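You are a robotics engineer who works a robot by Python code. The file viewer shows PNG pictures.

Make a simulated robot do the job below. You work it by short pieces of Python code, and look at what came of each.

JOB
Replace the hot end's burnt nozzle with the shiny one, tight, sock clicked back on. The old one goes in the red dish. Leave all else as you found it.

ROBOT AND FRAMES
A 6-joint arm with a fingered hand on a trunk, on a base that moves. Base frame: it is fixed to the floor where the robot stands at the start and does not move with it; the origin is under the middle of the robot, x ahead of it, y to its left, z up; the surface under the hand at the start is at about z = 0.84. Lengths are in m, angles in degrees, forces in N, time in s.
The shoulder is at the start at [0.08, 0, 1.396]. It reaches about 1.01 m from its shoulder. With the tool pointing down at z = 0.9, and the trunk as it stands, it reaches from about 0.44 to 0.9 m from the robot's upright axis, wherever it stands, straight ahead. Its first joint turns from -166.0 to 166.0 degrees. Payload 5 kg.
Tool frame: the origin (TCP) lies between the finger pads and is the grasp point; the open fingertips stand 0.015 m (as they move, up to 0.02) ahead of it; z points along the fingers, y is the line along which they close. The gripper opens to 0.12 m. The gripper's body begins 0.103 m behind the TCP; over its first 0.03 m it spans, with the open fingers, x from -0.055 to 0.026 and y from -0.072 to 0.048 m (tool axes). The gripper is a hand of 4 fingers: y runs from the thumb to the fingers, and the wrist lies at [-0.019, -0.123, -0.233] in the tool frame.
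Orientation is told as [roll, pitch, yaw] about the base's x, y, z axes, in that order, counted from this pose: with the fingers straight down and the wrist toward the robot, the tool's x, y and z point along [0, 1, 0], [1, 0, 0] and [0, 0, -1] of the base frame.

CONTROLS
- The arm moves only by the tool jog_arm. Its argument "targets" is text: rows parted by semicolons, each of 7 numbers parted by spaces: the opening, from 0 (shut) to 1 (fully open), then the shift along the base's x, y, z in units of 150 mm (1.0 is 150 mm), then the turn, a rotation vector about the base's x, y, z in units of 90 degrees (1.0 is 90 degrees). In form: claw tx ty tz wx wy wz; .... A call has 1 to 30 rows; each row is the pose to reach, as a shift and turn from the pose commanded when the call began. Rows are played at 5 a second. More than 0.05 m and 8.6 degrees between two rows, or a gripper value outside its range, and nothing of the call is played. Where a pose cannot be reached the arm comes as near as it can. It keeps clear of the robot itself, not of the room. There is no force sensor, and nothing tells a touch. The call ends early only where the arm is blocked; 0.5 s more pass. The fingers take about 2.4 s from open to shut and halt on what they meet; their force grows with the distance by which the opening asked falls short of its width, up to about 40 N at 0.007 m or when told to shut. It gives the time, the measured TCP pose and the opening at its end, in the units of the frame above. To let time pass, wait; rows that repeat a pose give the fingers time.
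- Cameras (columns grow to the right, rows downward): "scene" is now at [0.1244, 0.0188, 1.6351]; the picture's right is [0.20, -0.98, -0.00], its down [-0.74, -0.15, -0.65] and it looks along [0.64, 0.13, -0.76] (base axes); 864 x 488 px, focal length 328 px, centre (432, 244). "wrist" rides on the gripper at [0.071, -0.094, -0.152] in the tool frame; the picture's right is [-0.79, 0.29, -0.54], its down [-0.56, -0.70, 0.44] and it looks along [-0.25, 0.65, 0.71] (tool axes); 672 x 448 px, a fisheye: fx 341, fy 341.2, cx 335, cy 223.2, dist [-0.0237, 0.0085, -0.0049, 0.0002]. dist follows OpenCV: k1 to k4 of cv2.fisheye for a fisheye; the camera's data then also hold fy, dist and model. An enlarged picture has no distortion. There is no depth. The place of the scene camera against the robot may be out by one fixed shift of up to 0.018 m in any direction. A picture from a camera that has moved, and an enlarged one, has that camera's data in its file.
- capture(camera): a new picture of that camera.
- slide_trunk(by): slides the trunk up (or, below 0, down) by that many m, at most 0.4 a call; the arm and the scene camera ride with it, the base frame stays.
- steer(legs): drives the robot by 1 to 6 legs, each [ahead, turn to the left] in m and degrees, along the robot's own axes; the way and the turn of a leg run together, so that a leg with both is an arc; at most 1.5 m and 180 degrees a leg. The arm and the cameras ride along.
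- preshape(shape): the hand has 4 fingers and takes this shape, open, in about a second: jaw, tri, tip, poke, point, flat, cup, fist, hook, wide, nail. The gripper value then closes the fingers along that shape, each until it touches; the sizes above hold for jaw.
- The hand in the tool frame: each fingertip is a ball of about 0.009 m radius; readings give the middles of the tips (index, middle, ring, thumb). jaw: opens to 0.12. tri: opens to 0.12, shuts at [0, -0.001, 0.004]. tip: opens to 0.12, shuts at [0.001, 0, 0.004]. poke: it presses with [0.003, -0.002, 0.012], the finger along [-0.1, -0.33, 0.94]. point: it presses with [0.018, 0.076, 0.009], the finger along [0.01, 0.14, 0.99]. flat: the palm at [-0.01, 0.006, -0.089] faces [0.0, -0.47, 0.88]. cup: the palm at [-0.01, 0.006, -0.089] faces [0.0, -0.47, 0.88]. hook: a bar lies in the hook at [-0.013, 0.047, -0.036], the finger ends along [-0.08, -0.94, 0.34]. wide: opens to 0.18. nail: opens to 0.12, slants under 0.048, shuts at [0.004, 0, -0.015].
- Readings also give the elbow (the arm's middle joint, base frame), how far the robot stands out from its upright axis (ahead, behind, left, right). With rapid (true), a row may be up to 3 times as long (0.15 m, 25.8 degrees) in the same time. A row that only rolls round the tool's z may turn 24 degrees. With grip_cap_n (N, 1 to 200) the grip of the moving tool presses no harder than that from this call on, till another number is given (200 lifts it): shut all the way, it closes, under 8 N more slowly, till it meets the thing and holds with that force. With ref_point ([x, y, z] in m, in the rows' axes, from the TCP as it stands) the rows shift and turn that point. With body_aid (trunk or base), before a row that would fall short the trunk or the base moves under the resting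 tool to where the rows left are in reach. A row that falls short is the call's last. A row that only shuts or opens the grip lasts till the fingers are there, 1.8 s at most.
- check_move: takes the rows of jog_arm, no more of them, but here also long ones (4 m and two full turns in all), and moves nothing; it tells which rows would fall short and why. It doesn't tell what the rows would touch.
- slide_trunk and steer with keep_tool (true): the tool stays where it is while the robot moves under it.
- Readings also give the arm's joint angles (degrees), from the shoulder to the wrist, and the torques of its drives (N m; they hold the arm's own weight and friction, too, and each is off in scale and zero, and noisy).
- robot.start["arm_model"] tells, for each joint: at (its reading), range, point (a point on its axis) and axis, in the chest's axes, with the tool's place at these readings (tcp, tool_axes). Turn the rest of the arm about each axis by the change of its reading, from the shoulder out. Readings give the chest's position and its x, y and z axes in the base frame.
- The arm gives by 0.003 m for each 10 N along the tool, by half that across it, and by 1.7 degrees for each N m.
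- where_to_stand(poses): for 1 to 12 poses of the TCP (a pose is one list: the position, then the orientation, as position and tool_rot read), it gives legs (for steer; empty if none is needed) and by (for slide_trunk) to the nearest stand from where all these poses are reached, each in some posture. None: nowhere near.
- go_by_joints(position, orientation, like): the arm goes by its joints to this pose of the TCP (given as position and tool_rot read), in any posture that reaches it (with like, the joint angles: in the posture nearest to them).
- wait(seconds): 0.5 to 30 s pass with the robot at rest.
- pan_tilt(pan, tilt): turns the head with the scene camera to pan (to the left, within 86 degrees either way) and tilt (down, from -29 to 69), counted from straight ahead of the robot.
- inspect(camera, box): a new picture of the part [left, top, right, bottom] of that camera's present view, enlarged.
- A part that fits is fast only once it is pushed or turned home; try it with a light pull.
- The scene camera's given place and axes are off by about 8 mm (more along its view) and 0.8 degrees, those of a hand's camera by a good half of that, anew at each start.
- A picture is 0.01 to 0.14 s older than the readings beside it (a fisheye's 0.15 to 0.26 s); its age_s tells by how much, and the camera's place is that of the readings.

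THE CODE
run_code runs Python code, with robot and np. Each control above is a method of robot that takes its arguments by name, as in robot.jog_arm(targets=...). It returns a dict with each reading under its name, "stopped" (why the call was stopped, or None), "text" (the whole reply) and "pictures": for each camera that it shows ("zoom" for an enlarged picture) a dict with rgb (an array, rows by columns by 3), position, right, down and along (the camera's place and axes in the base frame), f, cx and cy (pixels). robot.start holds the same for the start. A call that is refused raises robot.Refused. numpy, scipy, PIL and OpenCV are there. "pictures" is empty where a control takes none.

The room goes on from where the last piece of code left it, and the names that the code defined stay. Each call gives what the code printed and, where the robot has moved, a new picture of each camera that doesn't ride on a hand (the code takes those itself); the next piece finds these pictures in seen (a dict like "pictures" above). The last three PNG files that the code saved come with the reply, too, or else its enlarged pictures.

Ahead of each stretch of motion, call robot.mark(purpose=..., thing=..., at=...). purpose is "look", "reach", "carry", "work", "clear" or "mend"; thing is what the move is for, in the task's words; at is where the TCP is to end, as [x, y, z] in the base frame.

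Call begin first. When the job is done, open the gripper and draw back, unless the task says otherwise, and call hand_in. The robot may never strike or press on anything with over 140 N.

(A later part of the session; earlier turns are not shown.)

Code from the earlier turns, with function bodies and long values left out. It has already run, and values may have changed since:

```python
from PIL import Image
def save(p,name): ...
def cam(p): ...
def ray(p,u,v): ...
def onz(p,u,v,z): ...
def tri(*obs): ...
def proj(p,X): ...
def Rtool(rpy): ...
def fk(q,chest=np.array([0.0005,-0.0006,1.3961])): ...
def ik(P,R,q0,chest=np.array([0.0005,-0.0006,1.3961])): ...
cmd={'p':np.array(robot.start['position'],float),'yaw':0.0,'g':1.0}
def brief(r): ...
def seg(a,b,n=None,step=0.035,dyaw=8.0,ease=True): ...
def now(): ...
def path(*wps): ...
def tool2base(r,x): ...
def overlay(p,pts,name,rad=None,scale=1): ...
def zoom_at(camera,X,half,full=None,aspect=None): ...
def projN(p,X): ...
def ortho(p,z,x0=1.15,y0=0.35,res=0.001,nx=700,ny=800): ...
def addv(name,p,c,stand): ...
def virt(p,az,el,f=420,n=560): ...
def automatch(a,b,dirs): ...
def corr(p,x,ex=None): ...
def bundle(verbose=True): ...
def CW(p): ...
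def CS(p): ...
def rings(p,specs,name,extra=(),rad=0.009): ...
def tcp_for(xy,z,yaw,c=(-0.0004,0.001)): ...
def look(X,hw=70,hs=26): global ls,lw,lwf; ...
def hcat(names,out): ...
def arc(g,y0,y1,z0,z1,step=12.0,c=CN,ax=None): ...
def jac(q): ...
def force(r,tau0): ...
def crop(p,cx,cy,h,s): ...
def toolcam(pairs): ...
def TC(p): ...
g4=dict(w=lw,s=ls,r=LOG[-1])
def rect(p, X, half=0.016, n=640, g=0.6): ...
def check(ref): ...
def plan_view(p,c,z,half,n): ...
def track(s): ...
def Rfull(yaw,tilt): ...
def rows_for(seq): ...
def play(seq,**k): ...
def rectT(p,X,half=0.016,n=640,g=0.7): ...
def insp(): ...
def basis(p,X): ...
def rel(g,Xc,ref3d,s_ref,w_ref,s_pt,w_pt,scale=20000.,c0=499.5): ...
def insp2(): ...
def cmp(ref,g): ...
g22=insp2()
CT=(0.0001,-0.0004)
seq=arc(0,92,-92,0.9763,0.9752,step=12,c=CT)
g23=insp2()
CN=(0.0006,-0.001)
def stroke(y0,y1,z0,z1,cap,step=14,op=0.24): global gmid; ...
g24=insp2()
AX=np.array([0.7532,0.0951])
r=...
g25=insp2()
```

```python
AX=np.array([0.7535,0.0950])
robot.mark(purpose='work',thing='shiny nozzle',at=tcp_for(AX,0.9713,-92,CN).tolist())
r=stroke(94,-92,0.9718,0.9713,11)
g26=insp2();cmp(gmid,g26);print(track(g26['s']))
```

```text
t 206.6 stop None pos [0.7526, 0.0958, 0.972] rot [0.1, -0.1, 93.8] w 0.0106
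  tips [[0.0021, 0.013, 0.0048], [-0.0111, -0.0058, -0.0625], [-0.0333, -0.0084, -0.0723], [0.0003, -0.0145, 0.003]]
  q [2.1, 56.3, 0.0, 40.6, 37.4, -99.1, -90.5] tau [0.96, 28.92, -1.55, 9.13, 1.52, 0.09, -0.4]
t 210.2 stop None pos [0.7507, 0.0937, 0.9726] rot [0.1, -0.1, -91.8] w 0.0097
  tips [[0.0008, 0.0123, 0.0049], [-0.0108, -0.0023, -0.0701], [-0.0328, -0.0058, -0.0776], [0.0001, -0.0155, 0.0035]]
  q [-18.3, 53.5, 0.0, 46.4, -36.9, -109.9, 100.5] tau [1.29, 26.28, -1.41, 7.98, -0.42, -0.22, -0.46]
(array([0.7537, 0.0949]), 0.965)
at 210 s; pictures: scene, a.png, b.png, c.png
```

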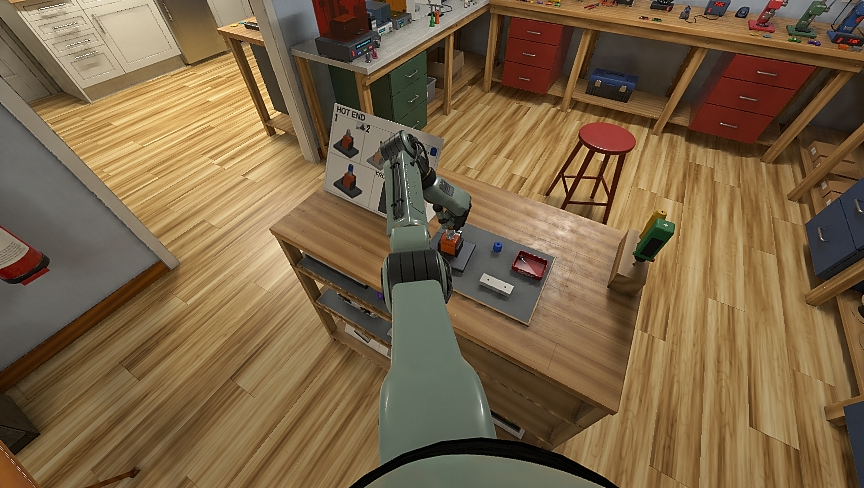

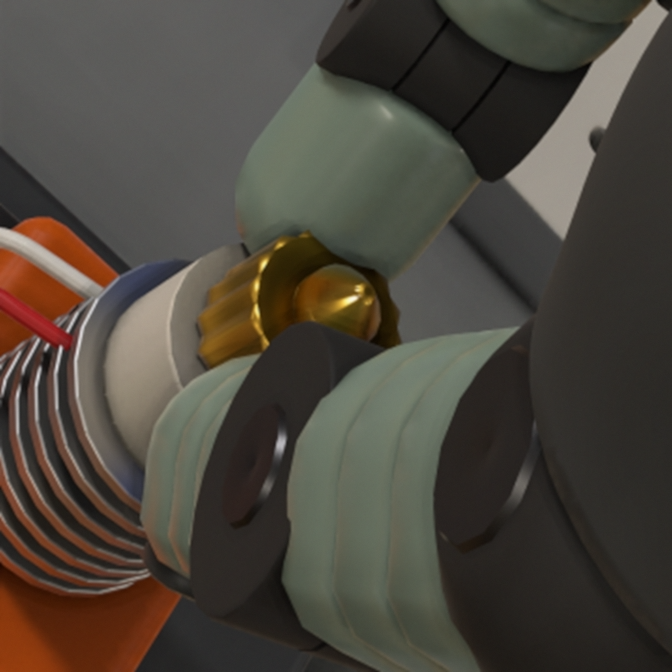

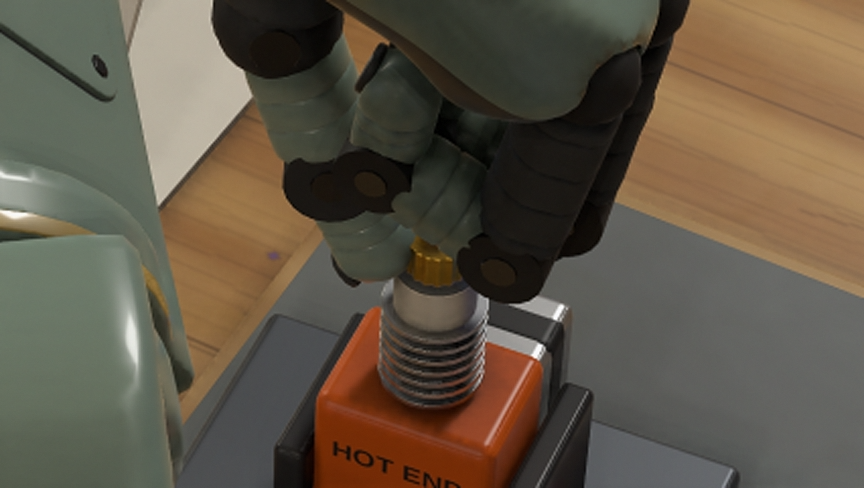

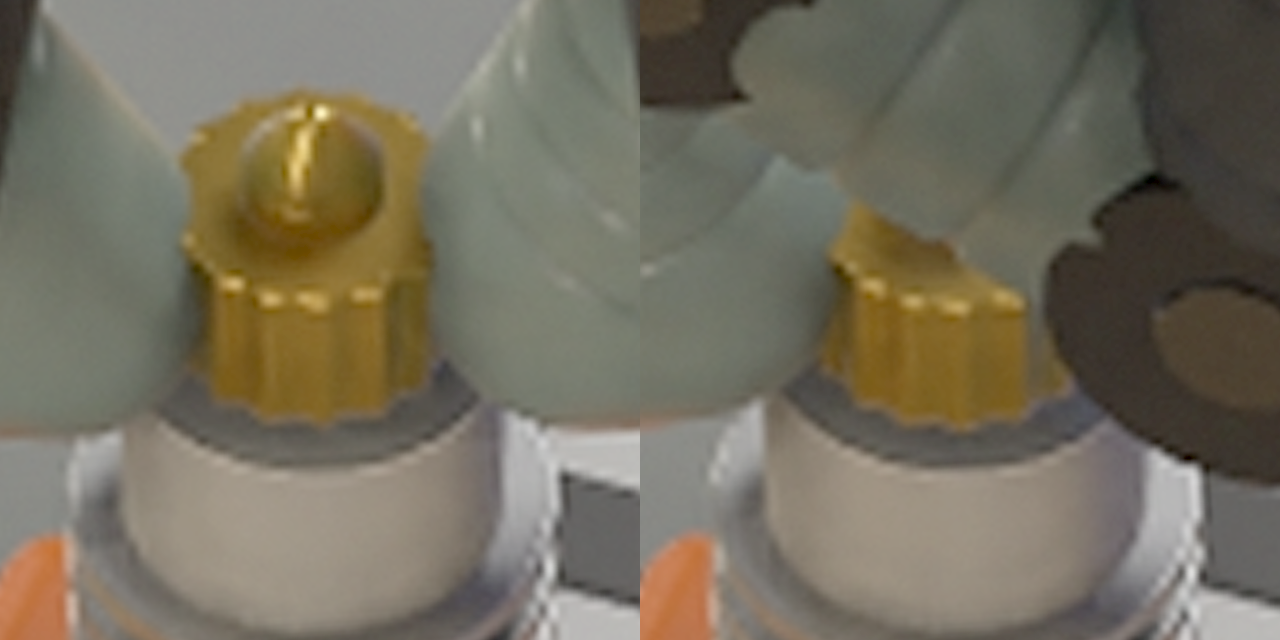

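```python
AX=np.array([0.7536,0.0950])
robot.mark(purpose='work',thing='shiny nozzle',at=tcp_for(AX,0.9712,-50,CN).tolist())
p=cmd['p'].copy()
back=arc(0.24,-92,94,p[2],0.9715,step=21,c=CN)
r=play([(0.24,p,-92)]+back+[(0.0,)+back[-1][1:]],grip_cap_n=11)
F=[insp2()]
def turn(y1,z=0.9713,step=14):
    r=play(arc(0,cmd['yaw'],y1,cmd['p'][2],z,step=step,c=CN));F.append(insp2());return r
def showF(n=3):
    Image.fromarray(np.hstack([rectT(g['w'],[0,0,0.003],0.014,560,0.8) for g in F[-n:]])).save('c.png')
t=r['fingertips']
if abs(t[0][0]-t[3][0])<0.005: turn(15)
showF()
```

```text
t 215.7 stop None pos [0.7539, 0.0963, 0.9719] rot [0.1, 0.1, 94.0] w 0.0129
  tips [[0.0018, 0.0128, 0.0043], [-0.0117, -0.0031, -0.0584], [-0.0333, -0.0082, -0.068], [0.0001, -0.0155, 0.0035]]
  q [2.0, 56.2, 0.0, 40.9, 37.3, -99.1, -90.5] tau [1.22, 28.53, -1.94, 8.8, 1.59, 0.12, -0.34]
t 217.5 stop None pos [0.7537, 0.0951, 0.9716] rot [0.3, -0.4, 14.7] w 0.0118
  tips [[0.0021, 0.0111, 0.0041], [-0.0109, -0.0019, -0.0688], [-0.0327, -0.0049, -0.0781], [-0.0009, -0.0163, 0.0029]]
  q [-4.5, 31.6, 0.0, 87.9, 6.5, -82.6, -8.8] tau [1.1, 21.91, -1.72, 9.54, 0.34, 1.54, -0.44]
at 217 s; pictures: scene, a.png, b.png, c.png
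```

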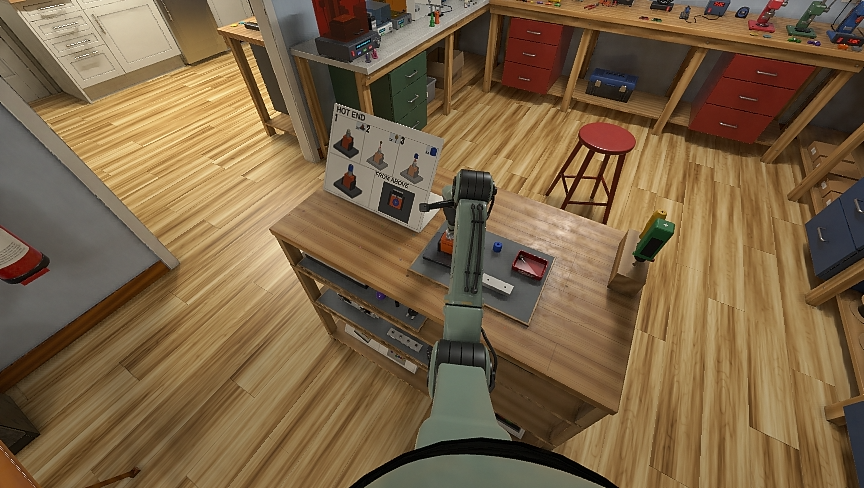

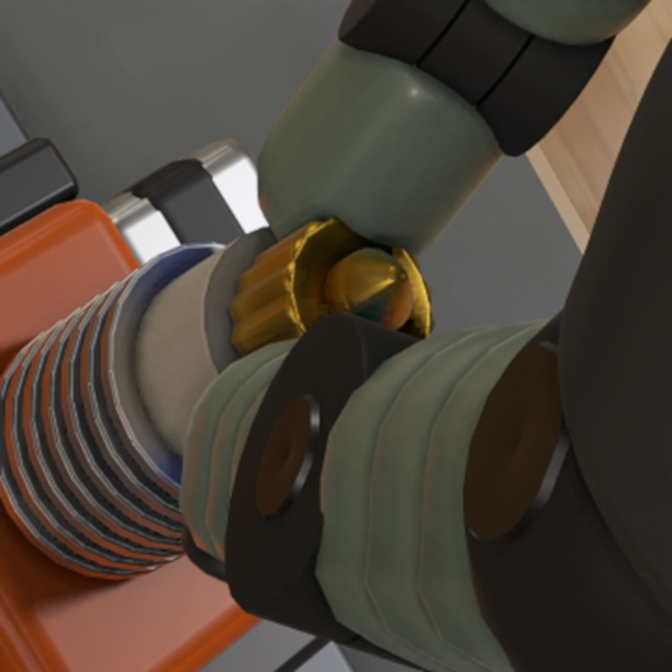

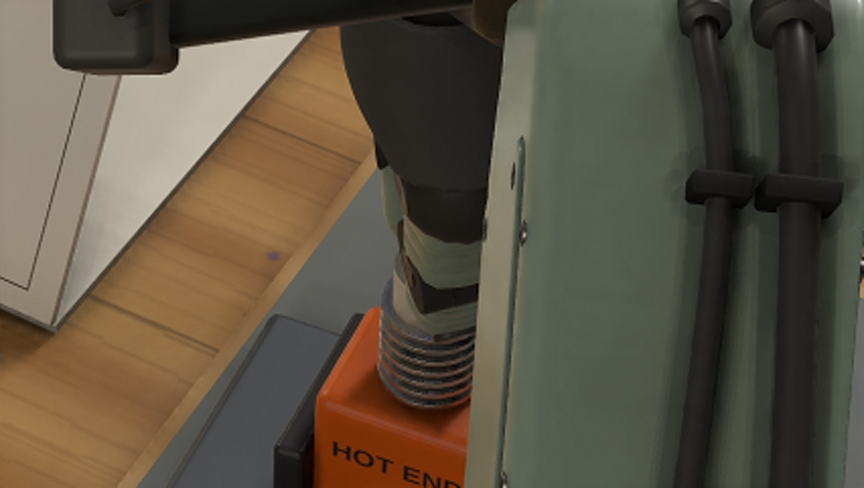

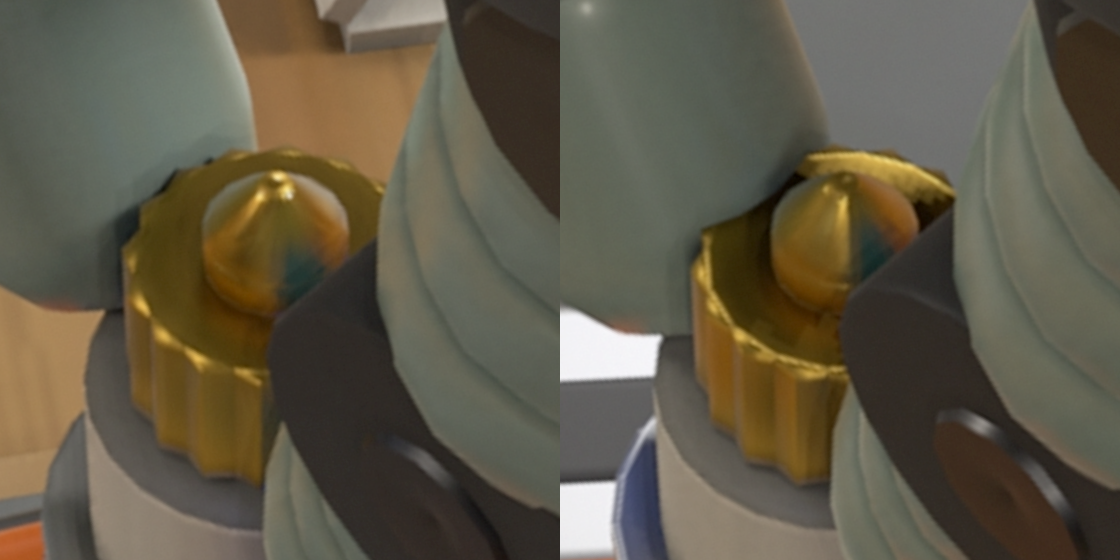

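```python
turn(-19);showF()
```

```text
t 218.7 stop None pos [0.7544, 0.0938, 0.9713] rot [0.0, 0.0, -19.3] w 0.012
  tips [[0.0022, 0.0126, 0.0052], [-0.0109, -0.0019, -0.0688], [-0.0327, -0.0049, -0.0781], [-0.0009, -0.0163, 0.0029]]
  q [-11.9, 32.1, 0.0, 87.4, -18.0, -86.8, 26.9] tau [1.27, 23.57, -2.05, 9.42, -0.42, 1.37, -0.37]
at 219 s; pictures: scene, a.png, b.png, c.png
```

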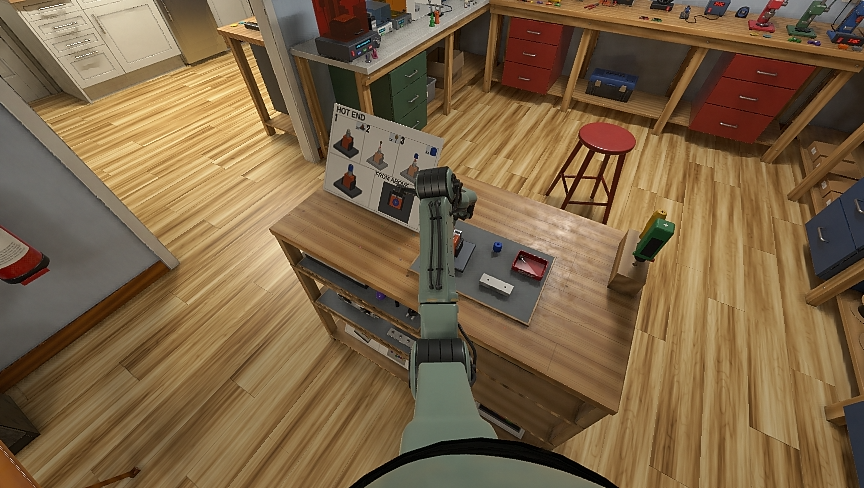

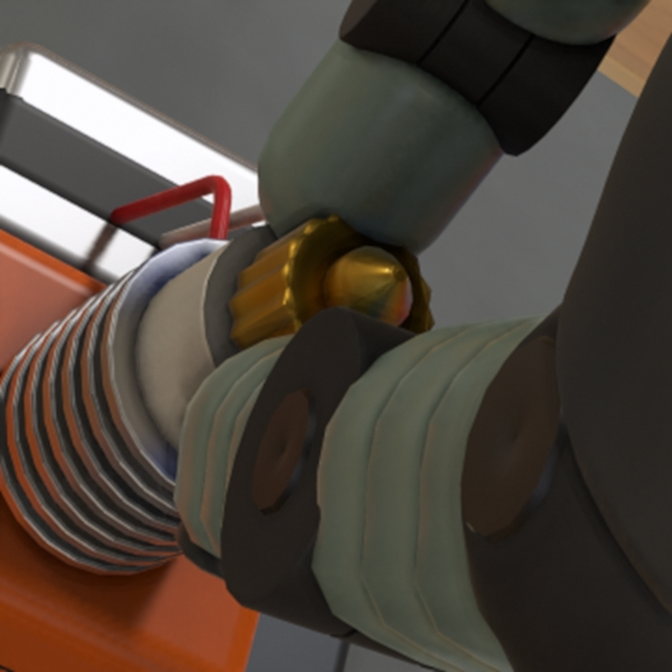

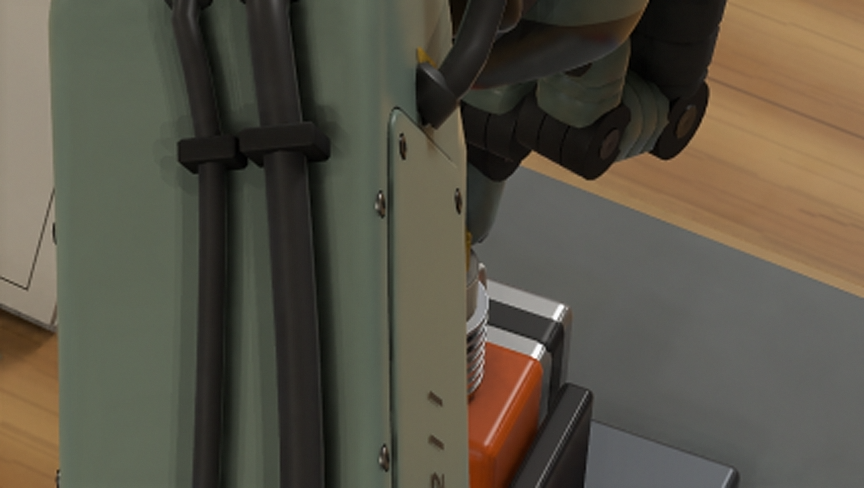

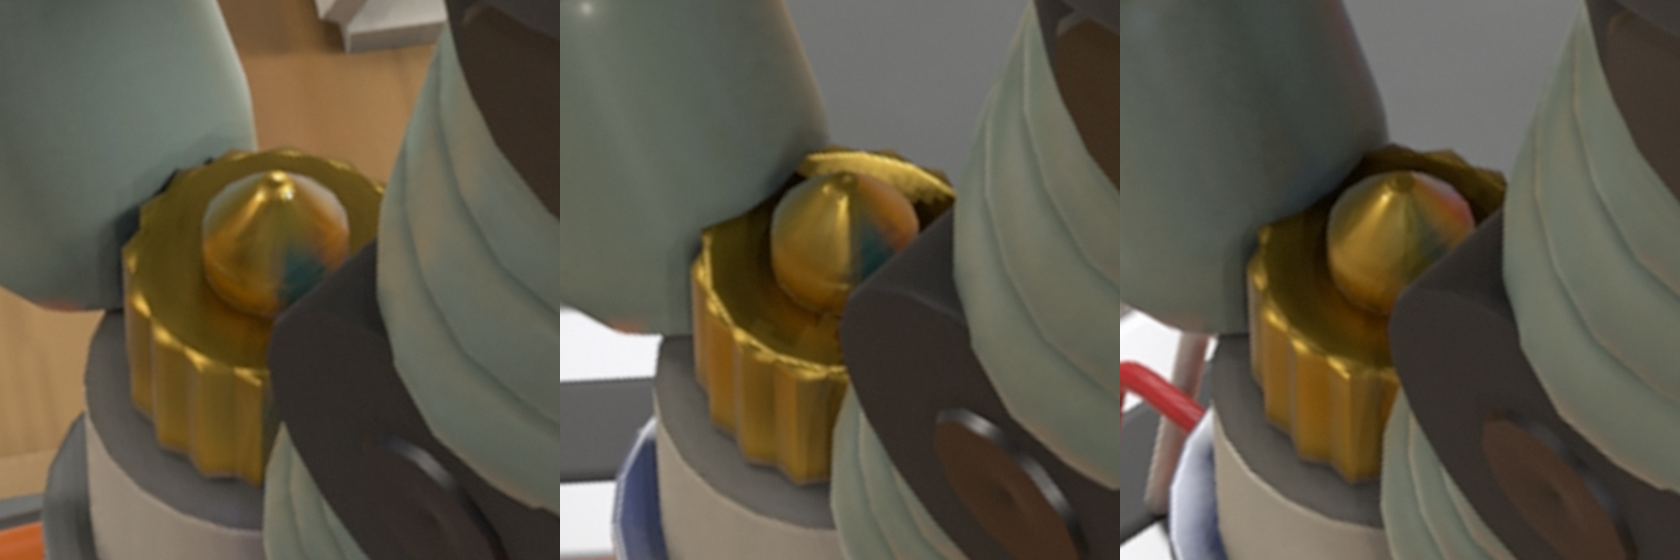

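```python
turn(-53);showF()
```

```text
t 219.9 stop None pos [0.7533, 0.0938, 0.9718] rot [0.3, -0.2, -53.0] w 0.012
  tips [[0.0022, 0.0126, 0.0052], [-0.0109, -0.0019, -0.0688], [-0.0327, -0.0049, -0.0781], [0.0015, -0.0165, 0.0035]]
  q [-17.2, 38.5, 0.0, 75.5, -34.9, -97.8, 60.3] tau [0.42, 24.55, -1.93, 9.03, -0.63, 0.68, -0.43]
at 220 s; pictures: scene, a.png, b.png, c.png
```

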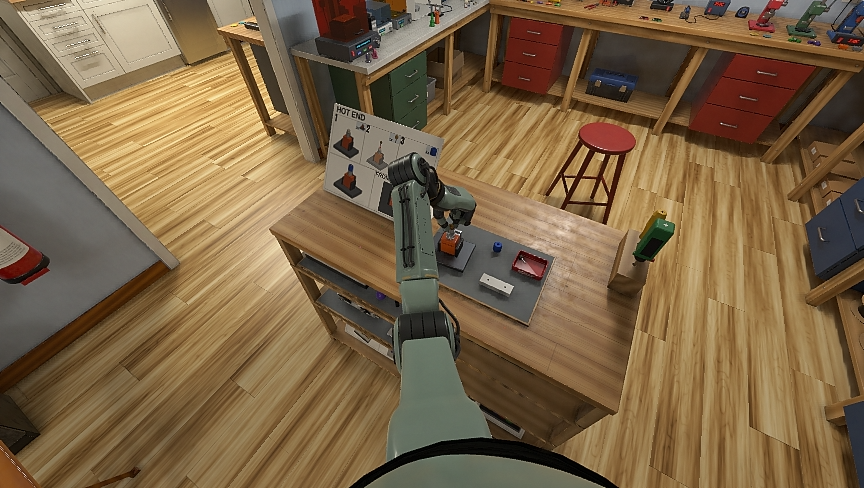

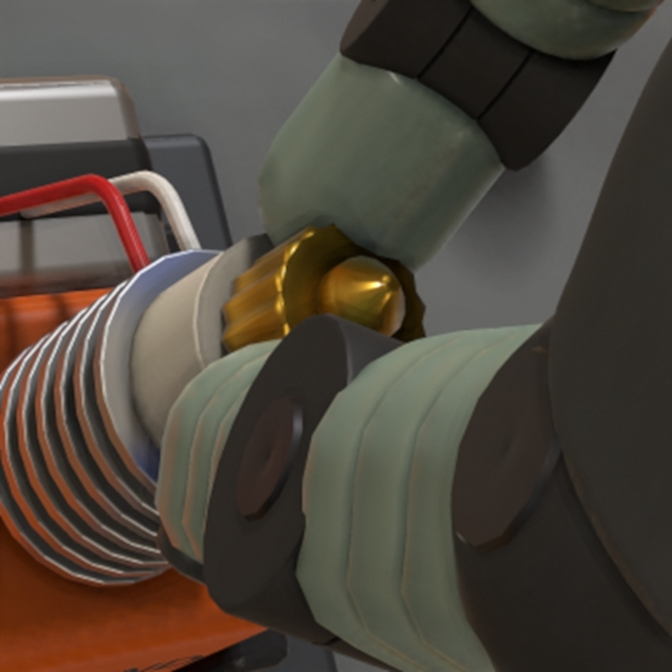

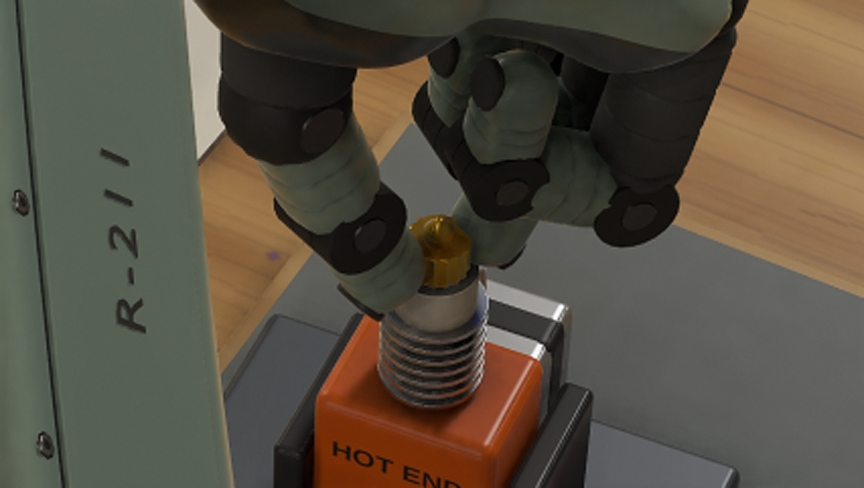

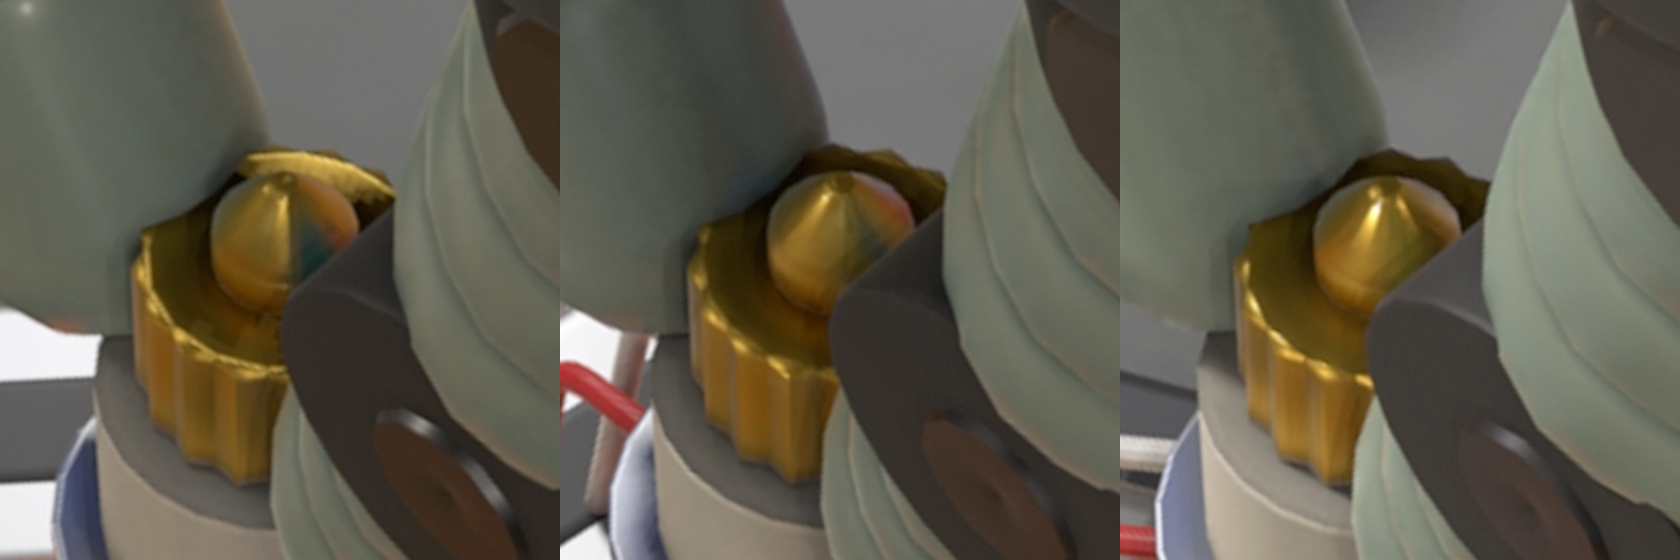

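```python
turn(-87);showF()
Image.fromarray(np.hstack([rect(CS(g4['s']),[0.7546,0.0956,0.964]),rect(CS(F[-2]['s']),[*AX,0.964]),rect(CS(F[-1]['s']),[*AX,0.964])])).save('b.png')
```

```text
t 221.0 stop None pos [0.7522, 0.0946, 0.971] rot [-0.1, -0.3, -87.0] w 0.012
  tips [[0.0033, 0.0114, 0.0052], [-0.0109, -0.0019, -0.0688], [-0.0327, -0.0049, -0.0781], [-0.0016, -0.0163, 0.0028]]
  q [-18.6, 51.3, 0.0, 50.5, -38.1, -108.8, 95.0] tau [1.54, 26.49, -1.81, 8.51, -0.48, -0.12, -0.39]
at 221 s; pictures: scene, a.png, c.png, b.png
```

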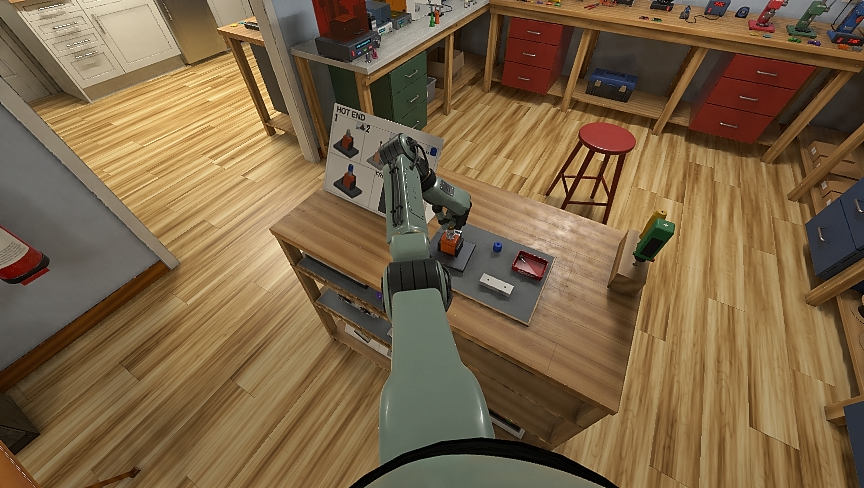

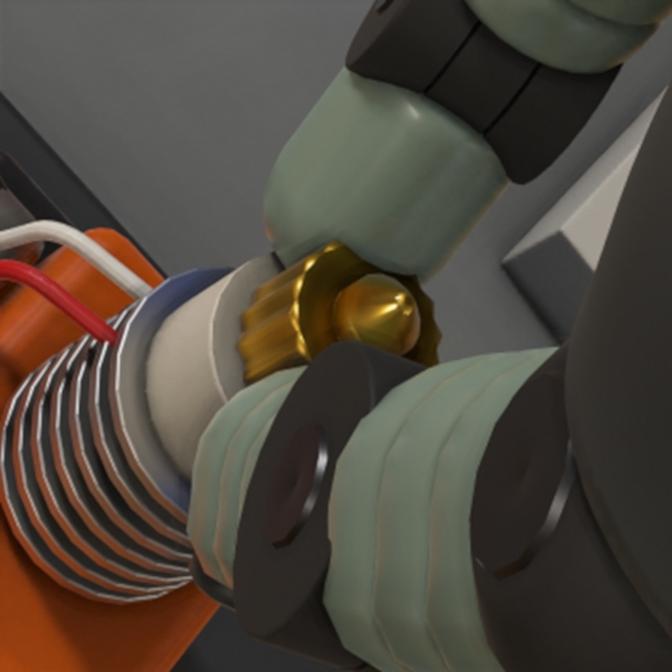

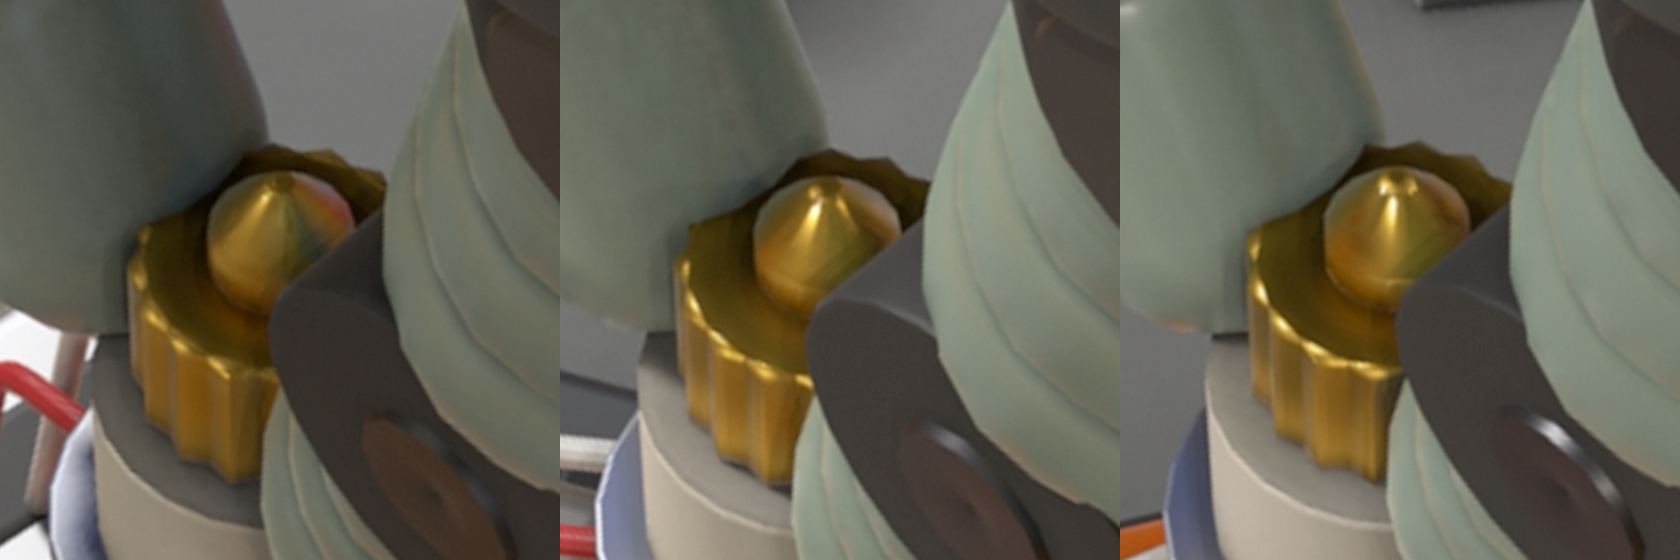

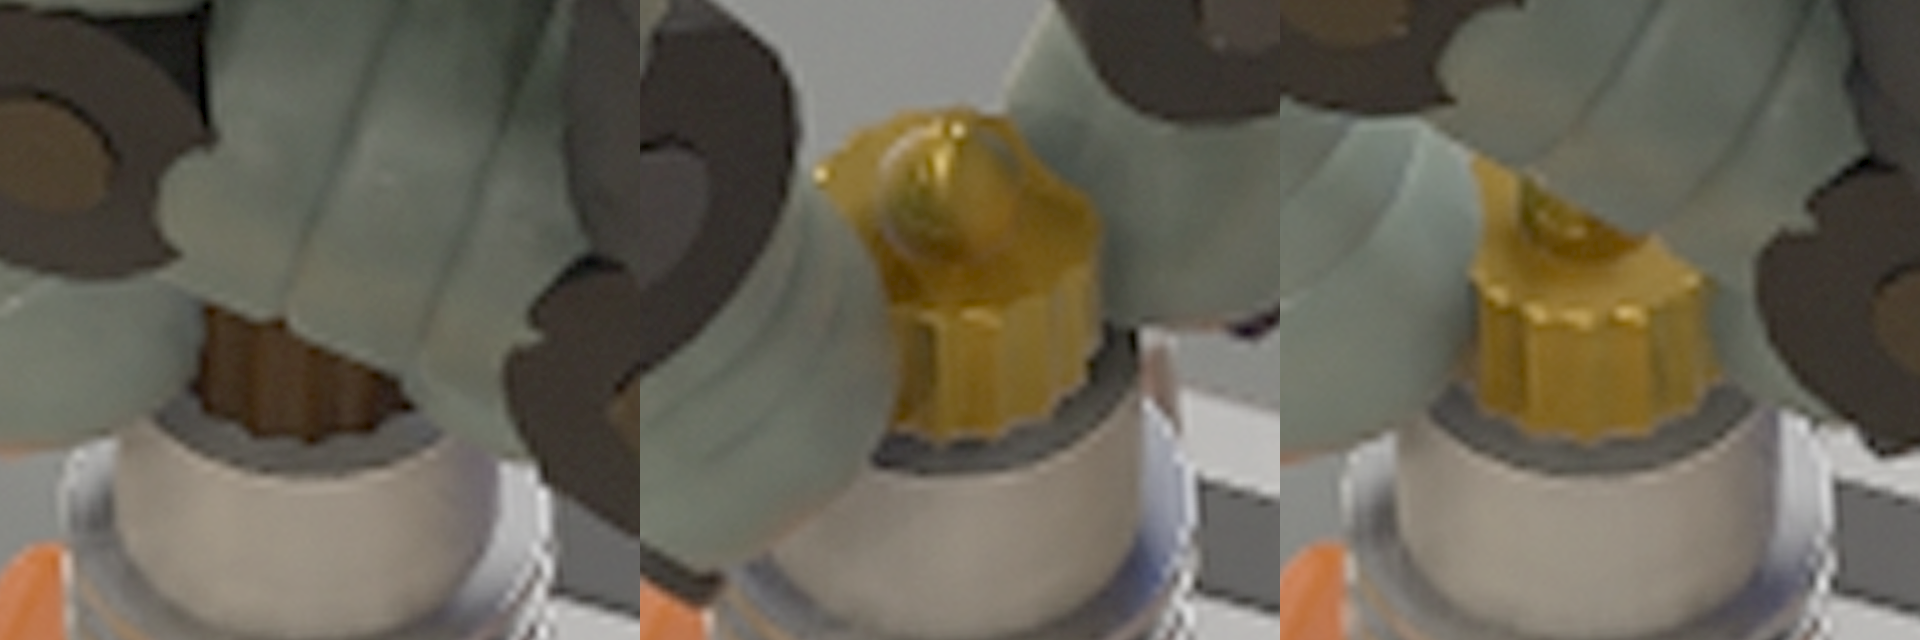

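```python
CN=(0.0006,-0.001)
robot.mark(purpose='work',thing='shiny nozzle',at=tcp_for(AX,0.9712,-85,CN).tolist())
def tighten(cap,y0=-55,ys=(-70,-85),z=0.9712):
    p=cmd['p'].copy();back=arc(0.22,cmd['yaw'],y0,p[2],z,step=18,c=CN)
    r=play([(0.22,p,cmd['yaw'])]+back+[(0.0,)+back[-1][1:]],grip_cap_n=cap)
    F.append(insp2());t=r['fingertips']
    if abs(t[0][0]-t[3][0])<0.006:
        r=play([(0,tcp_for(AX,z,y,CN),y) for y in ys]);F.append(insp2())
    else: print('CHECK GRIP')
    showF()
    Image.fromarray(np.hstack([rect(CS(g['s']),[*AX,0.964]) for g in F[-3:]])).save('b.png')
    print(track(F[-1]['s']))
tighten(24)
```

```text
t 224.5 stop None pos [0.7526, 0.0944, 0.9715] rot [-0.1, -0.2, -54.8] w 0.0116
  tips [[0.0021, 0.0124, 0.0048], [-0.0112, -0.0054, -0.0583], [-0.0328, -0.0077, -0.0678], [-0.0001, -0.0171, 0.0027]]
  q [-17.4, 39.3, 0.0, 74.1, -35.7, -98.6, 62.1] tau [0.93, 24.31, -1.73, 8.79, -0.47, 0.54, -0.42]
t 225.4 stop None pos [0.7521, 0.0941, 0.9712] rot [0.1, -0.4, -85.3] w 0.0115
  tips [[0.003, 0.0112, 0.0036], [-0.0106, -0.0036, -0.0642], [-0.0334, -0.0072, -0.0723], [-0.003, -0.016, 0.0033]]
  q [-18.6, 50.3, 0.0, 52.6, -38.5, -108.5, 93.0] tau [0.56, 26.51, -1.22, 8.78, -0.29, -0.51, -0.5]
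(array([0.7536, 0.0951]), 0.962)
at 225 s; pictures: scene, a.png, c.png, b.png
```

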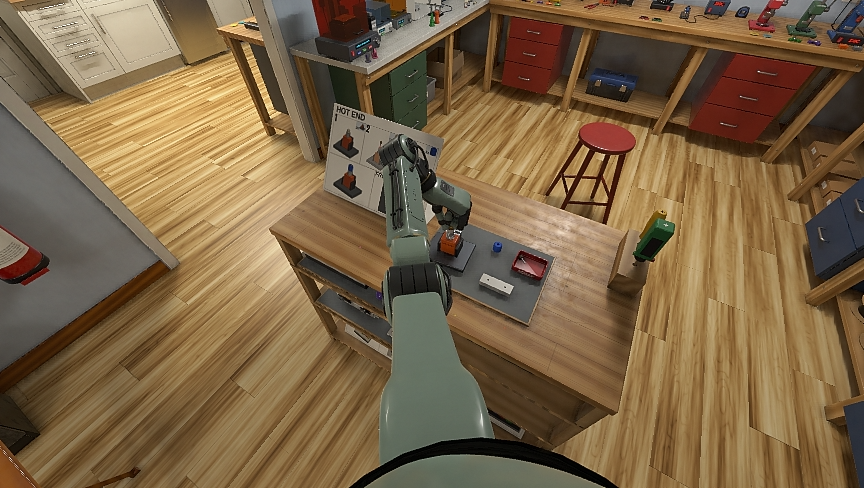

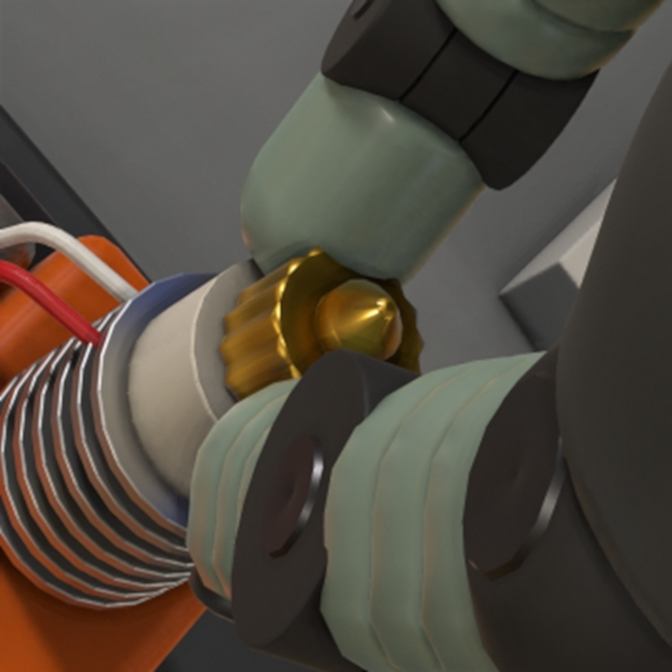

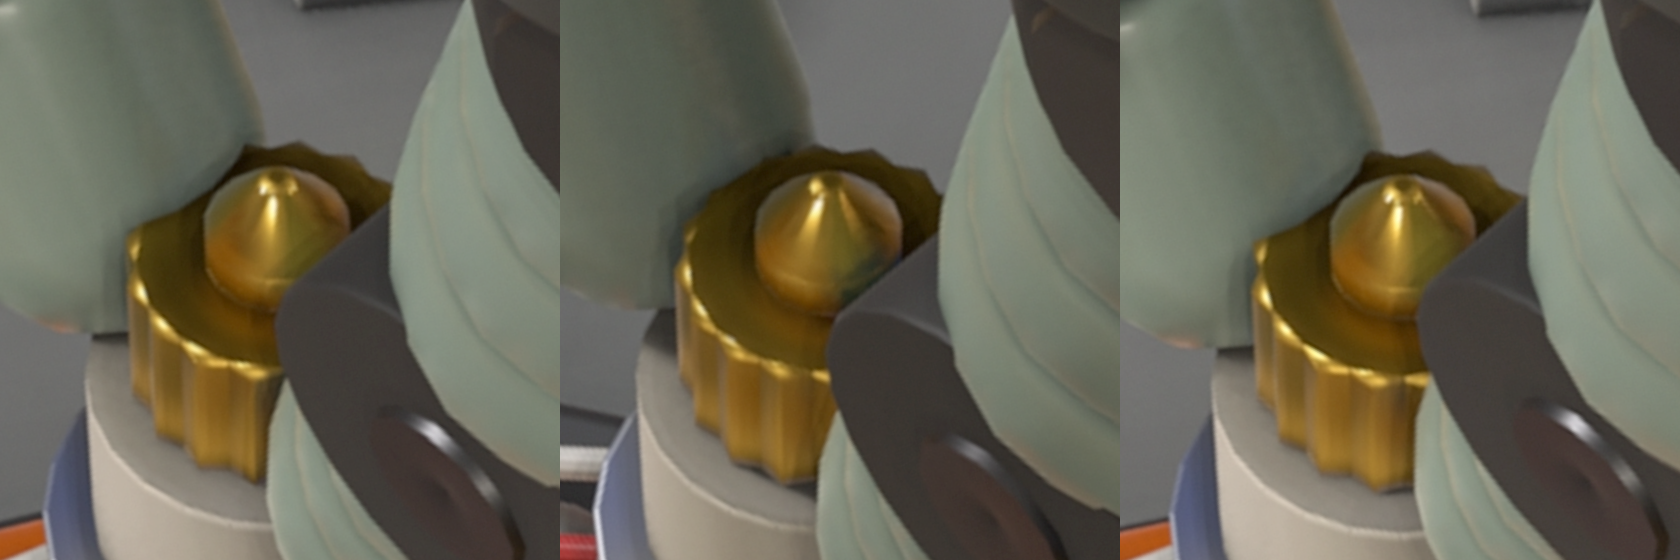

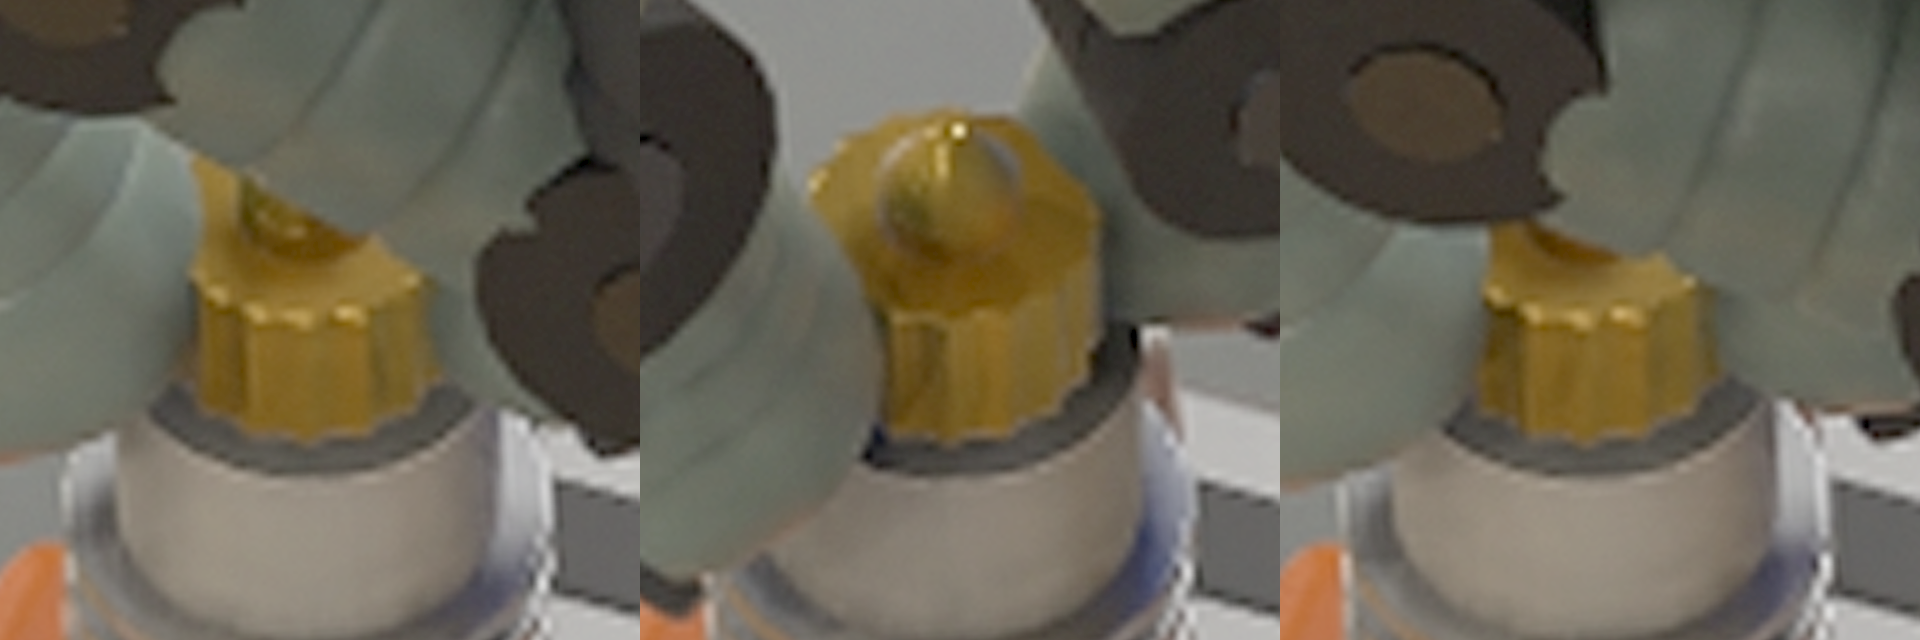

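```python
robot.mark(purpose='work',thing='shiny nozzle',at=tcp_for(AX,0.971,-87,CN).tolist())
p=cmd['p'].copy();back=arc(0.22,cmd['yaw'],-55,p[2],0.9710,step=18,c=CN)
r=play([(0.22,p,cmd['yaw'])]+back+[(0.0,)+back[-1][1:]]*2,grip_cap_n=200)
F.append(insp2());t=r['fingertips']
if abs(t[0][0]-t[3][0])<0.006:
    r=play([(0,tcp_for(AX,0.9710,y,CN),y) for y in (-71,-87)]);F.append(insp2())
else: print('CHECK GRIP')
showF()
Image.fromarray(np.hstack([rect(CS(g['s']),[*AX,0.964]) for g in F[-3:]])).save('b.png')
print(track(F[-1]['s']))
```

```text
t 228.9 stop None pos [0.7526, 0.0944, 0.9715] rot [-0.2, -0.3, -54.9] w 0.0092
  tips [[0.0022, 0.0129, 0.0048], [-0.0118, -0.0042, -0.0595], [-0.0333, -0.0074, -0.0691], [-0.0002, -0.0156, 0.0041]]
  q [-17.5, 39.3, 0.0, 74.0, -35.8, -98.5, 62.2] tau [1.71, 23.84, -1.34, 9.13, -0.59, 0.66, -0.37]
t 229.8 stop None pos [0.7522, 0.0941, 0.971] rot [-0.1, -0.1, -87.4] w 0.009
  tips [[0.0022, 0.0115, 0.0066], [-0.012, -0.003, -0.0601], [-0.0333, -0.0074, -0.0691], [-0.0022, -0.0144, 0.0027]]
  q [-18.5, 51.3, 0.0, 50.7, -37.9, -109.0, 95.2] tau [1.19, 25.87, -1.67, 7.05, -0.27, -0.42, -0.5]
(array([0.7536, 0.095 ]), 0.957)
at 230 s; pictures: scene, a.png, c.png, b.png
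```

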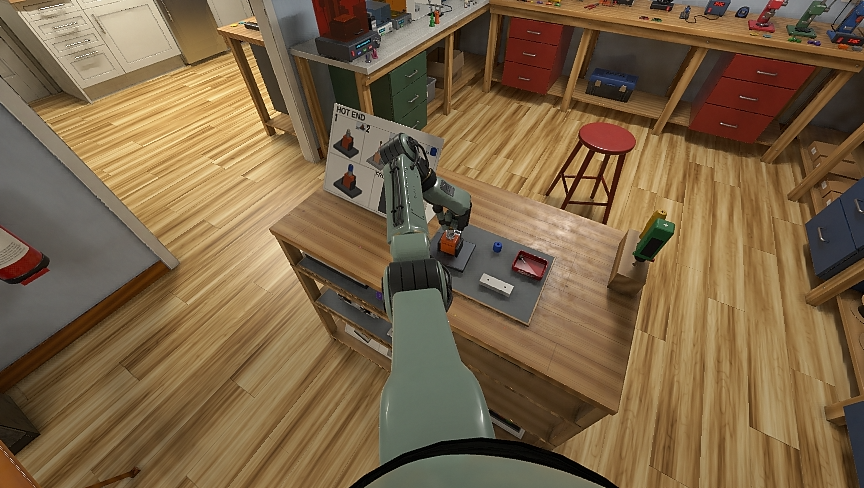

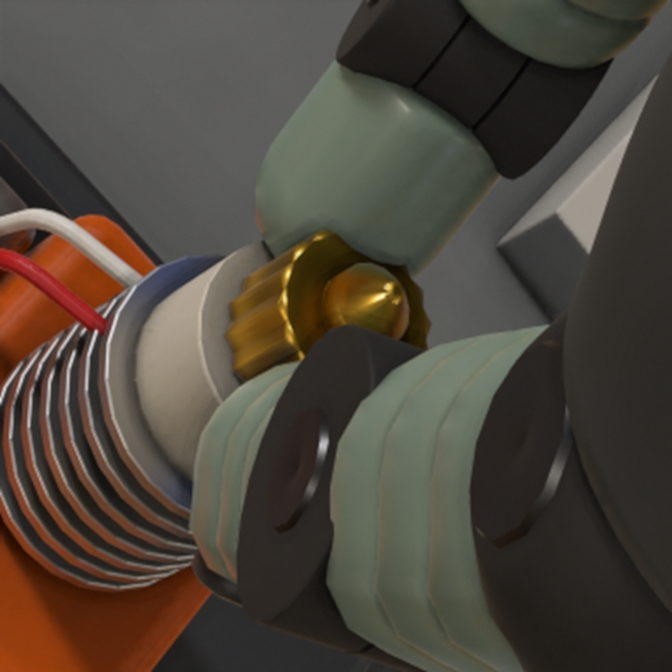

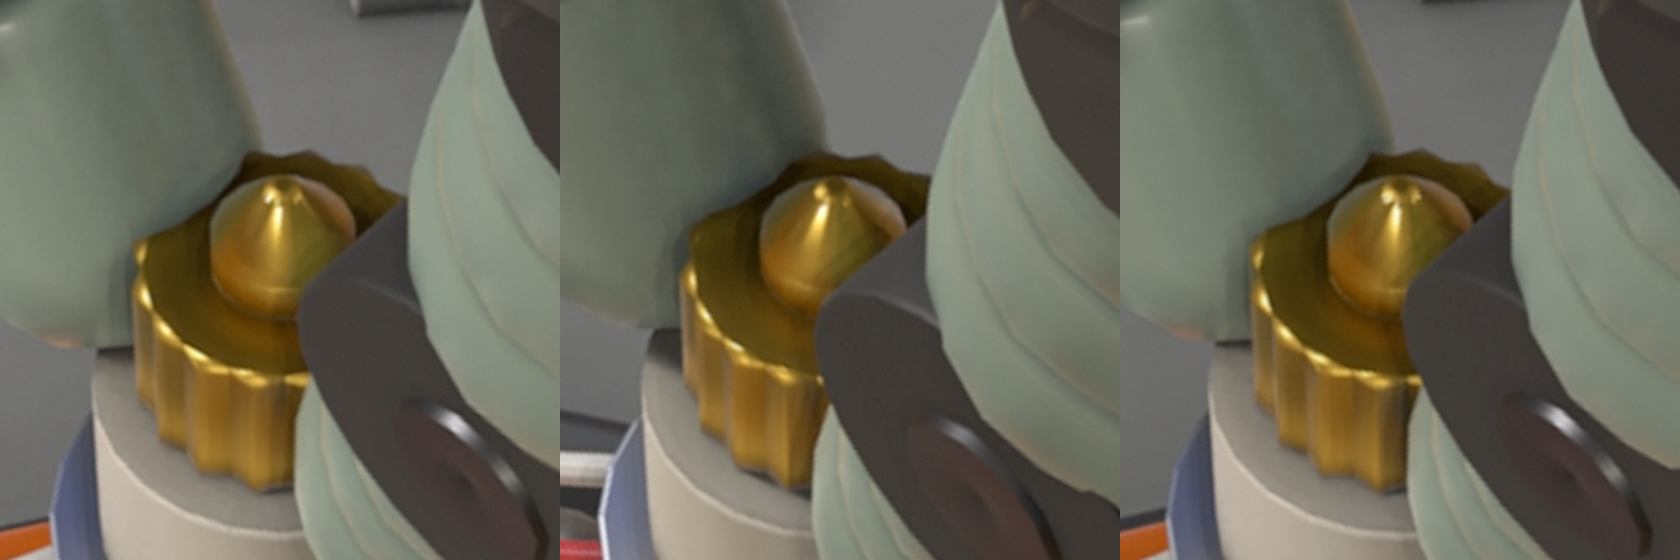

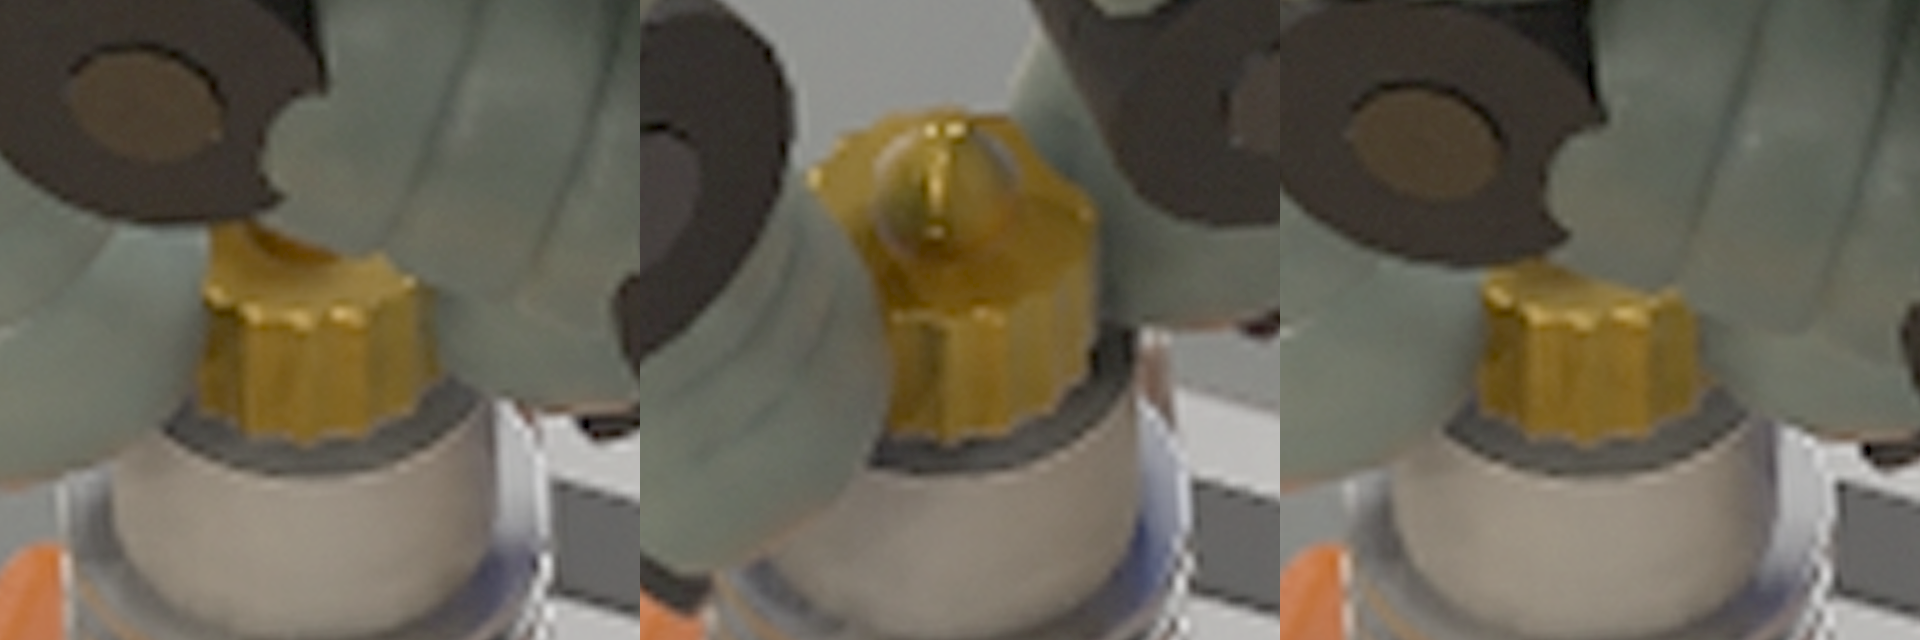

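```python
T3=(-3.5,0.0);CN=(0.0008,-0.0008)
robot.mark(purpose='work',thing='shiny nozzle',at=tcp_for(AX,0.9732,-85,CN).tolist())
p=cmd['p'].copy()
seq=[(0.22,p,-87),(0.22,tcp_for(AX,0.9725,-81,CN),-81,T3)]+[(0.22,tcp_for(AX,0.9732,y,CN),y,T3) for y in (-73,-65,-57,-53)]
seq+=[(0.0,)+seq[-1][1:]]*2
r=play(seq,grip_cap_n=200)
F.append(insp2());showF()
Image.fromarray(np.hstack([rect(CS(g['s']),[*AX,0.964]) for g in F[-3:]])).save('b.png')
```

```text
t 233.8 stop None pos [0.7533, 0.0946, 0.9738] rot [-0.1, -3.7, -53.1] w 0.0072
  tips [[0.002, 0.0111, 0.0053], [-0.0112, -0.004, -0.065], [-0.0328, -0.0079, -0.0729], [-0.0004, -0.014, 0.0026]]
  q [-18.5, 37.6, 0.0, 76.0, -38.5, -96.6, 61.0] tau [2.17, 23.04, -1.97, 9.21, -1.01, 0.37, -0.48]
at 234 s; pictures: scene, a.png, c.png, b.png
```

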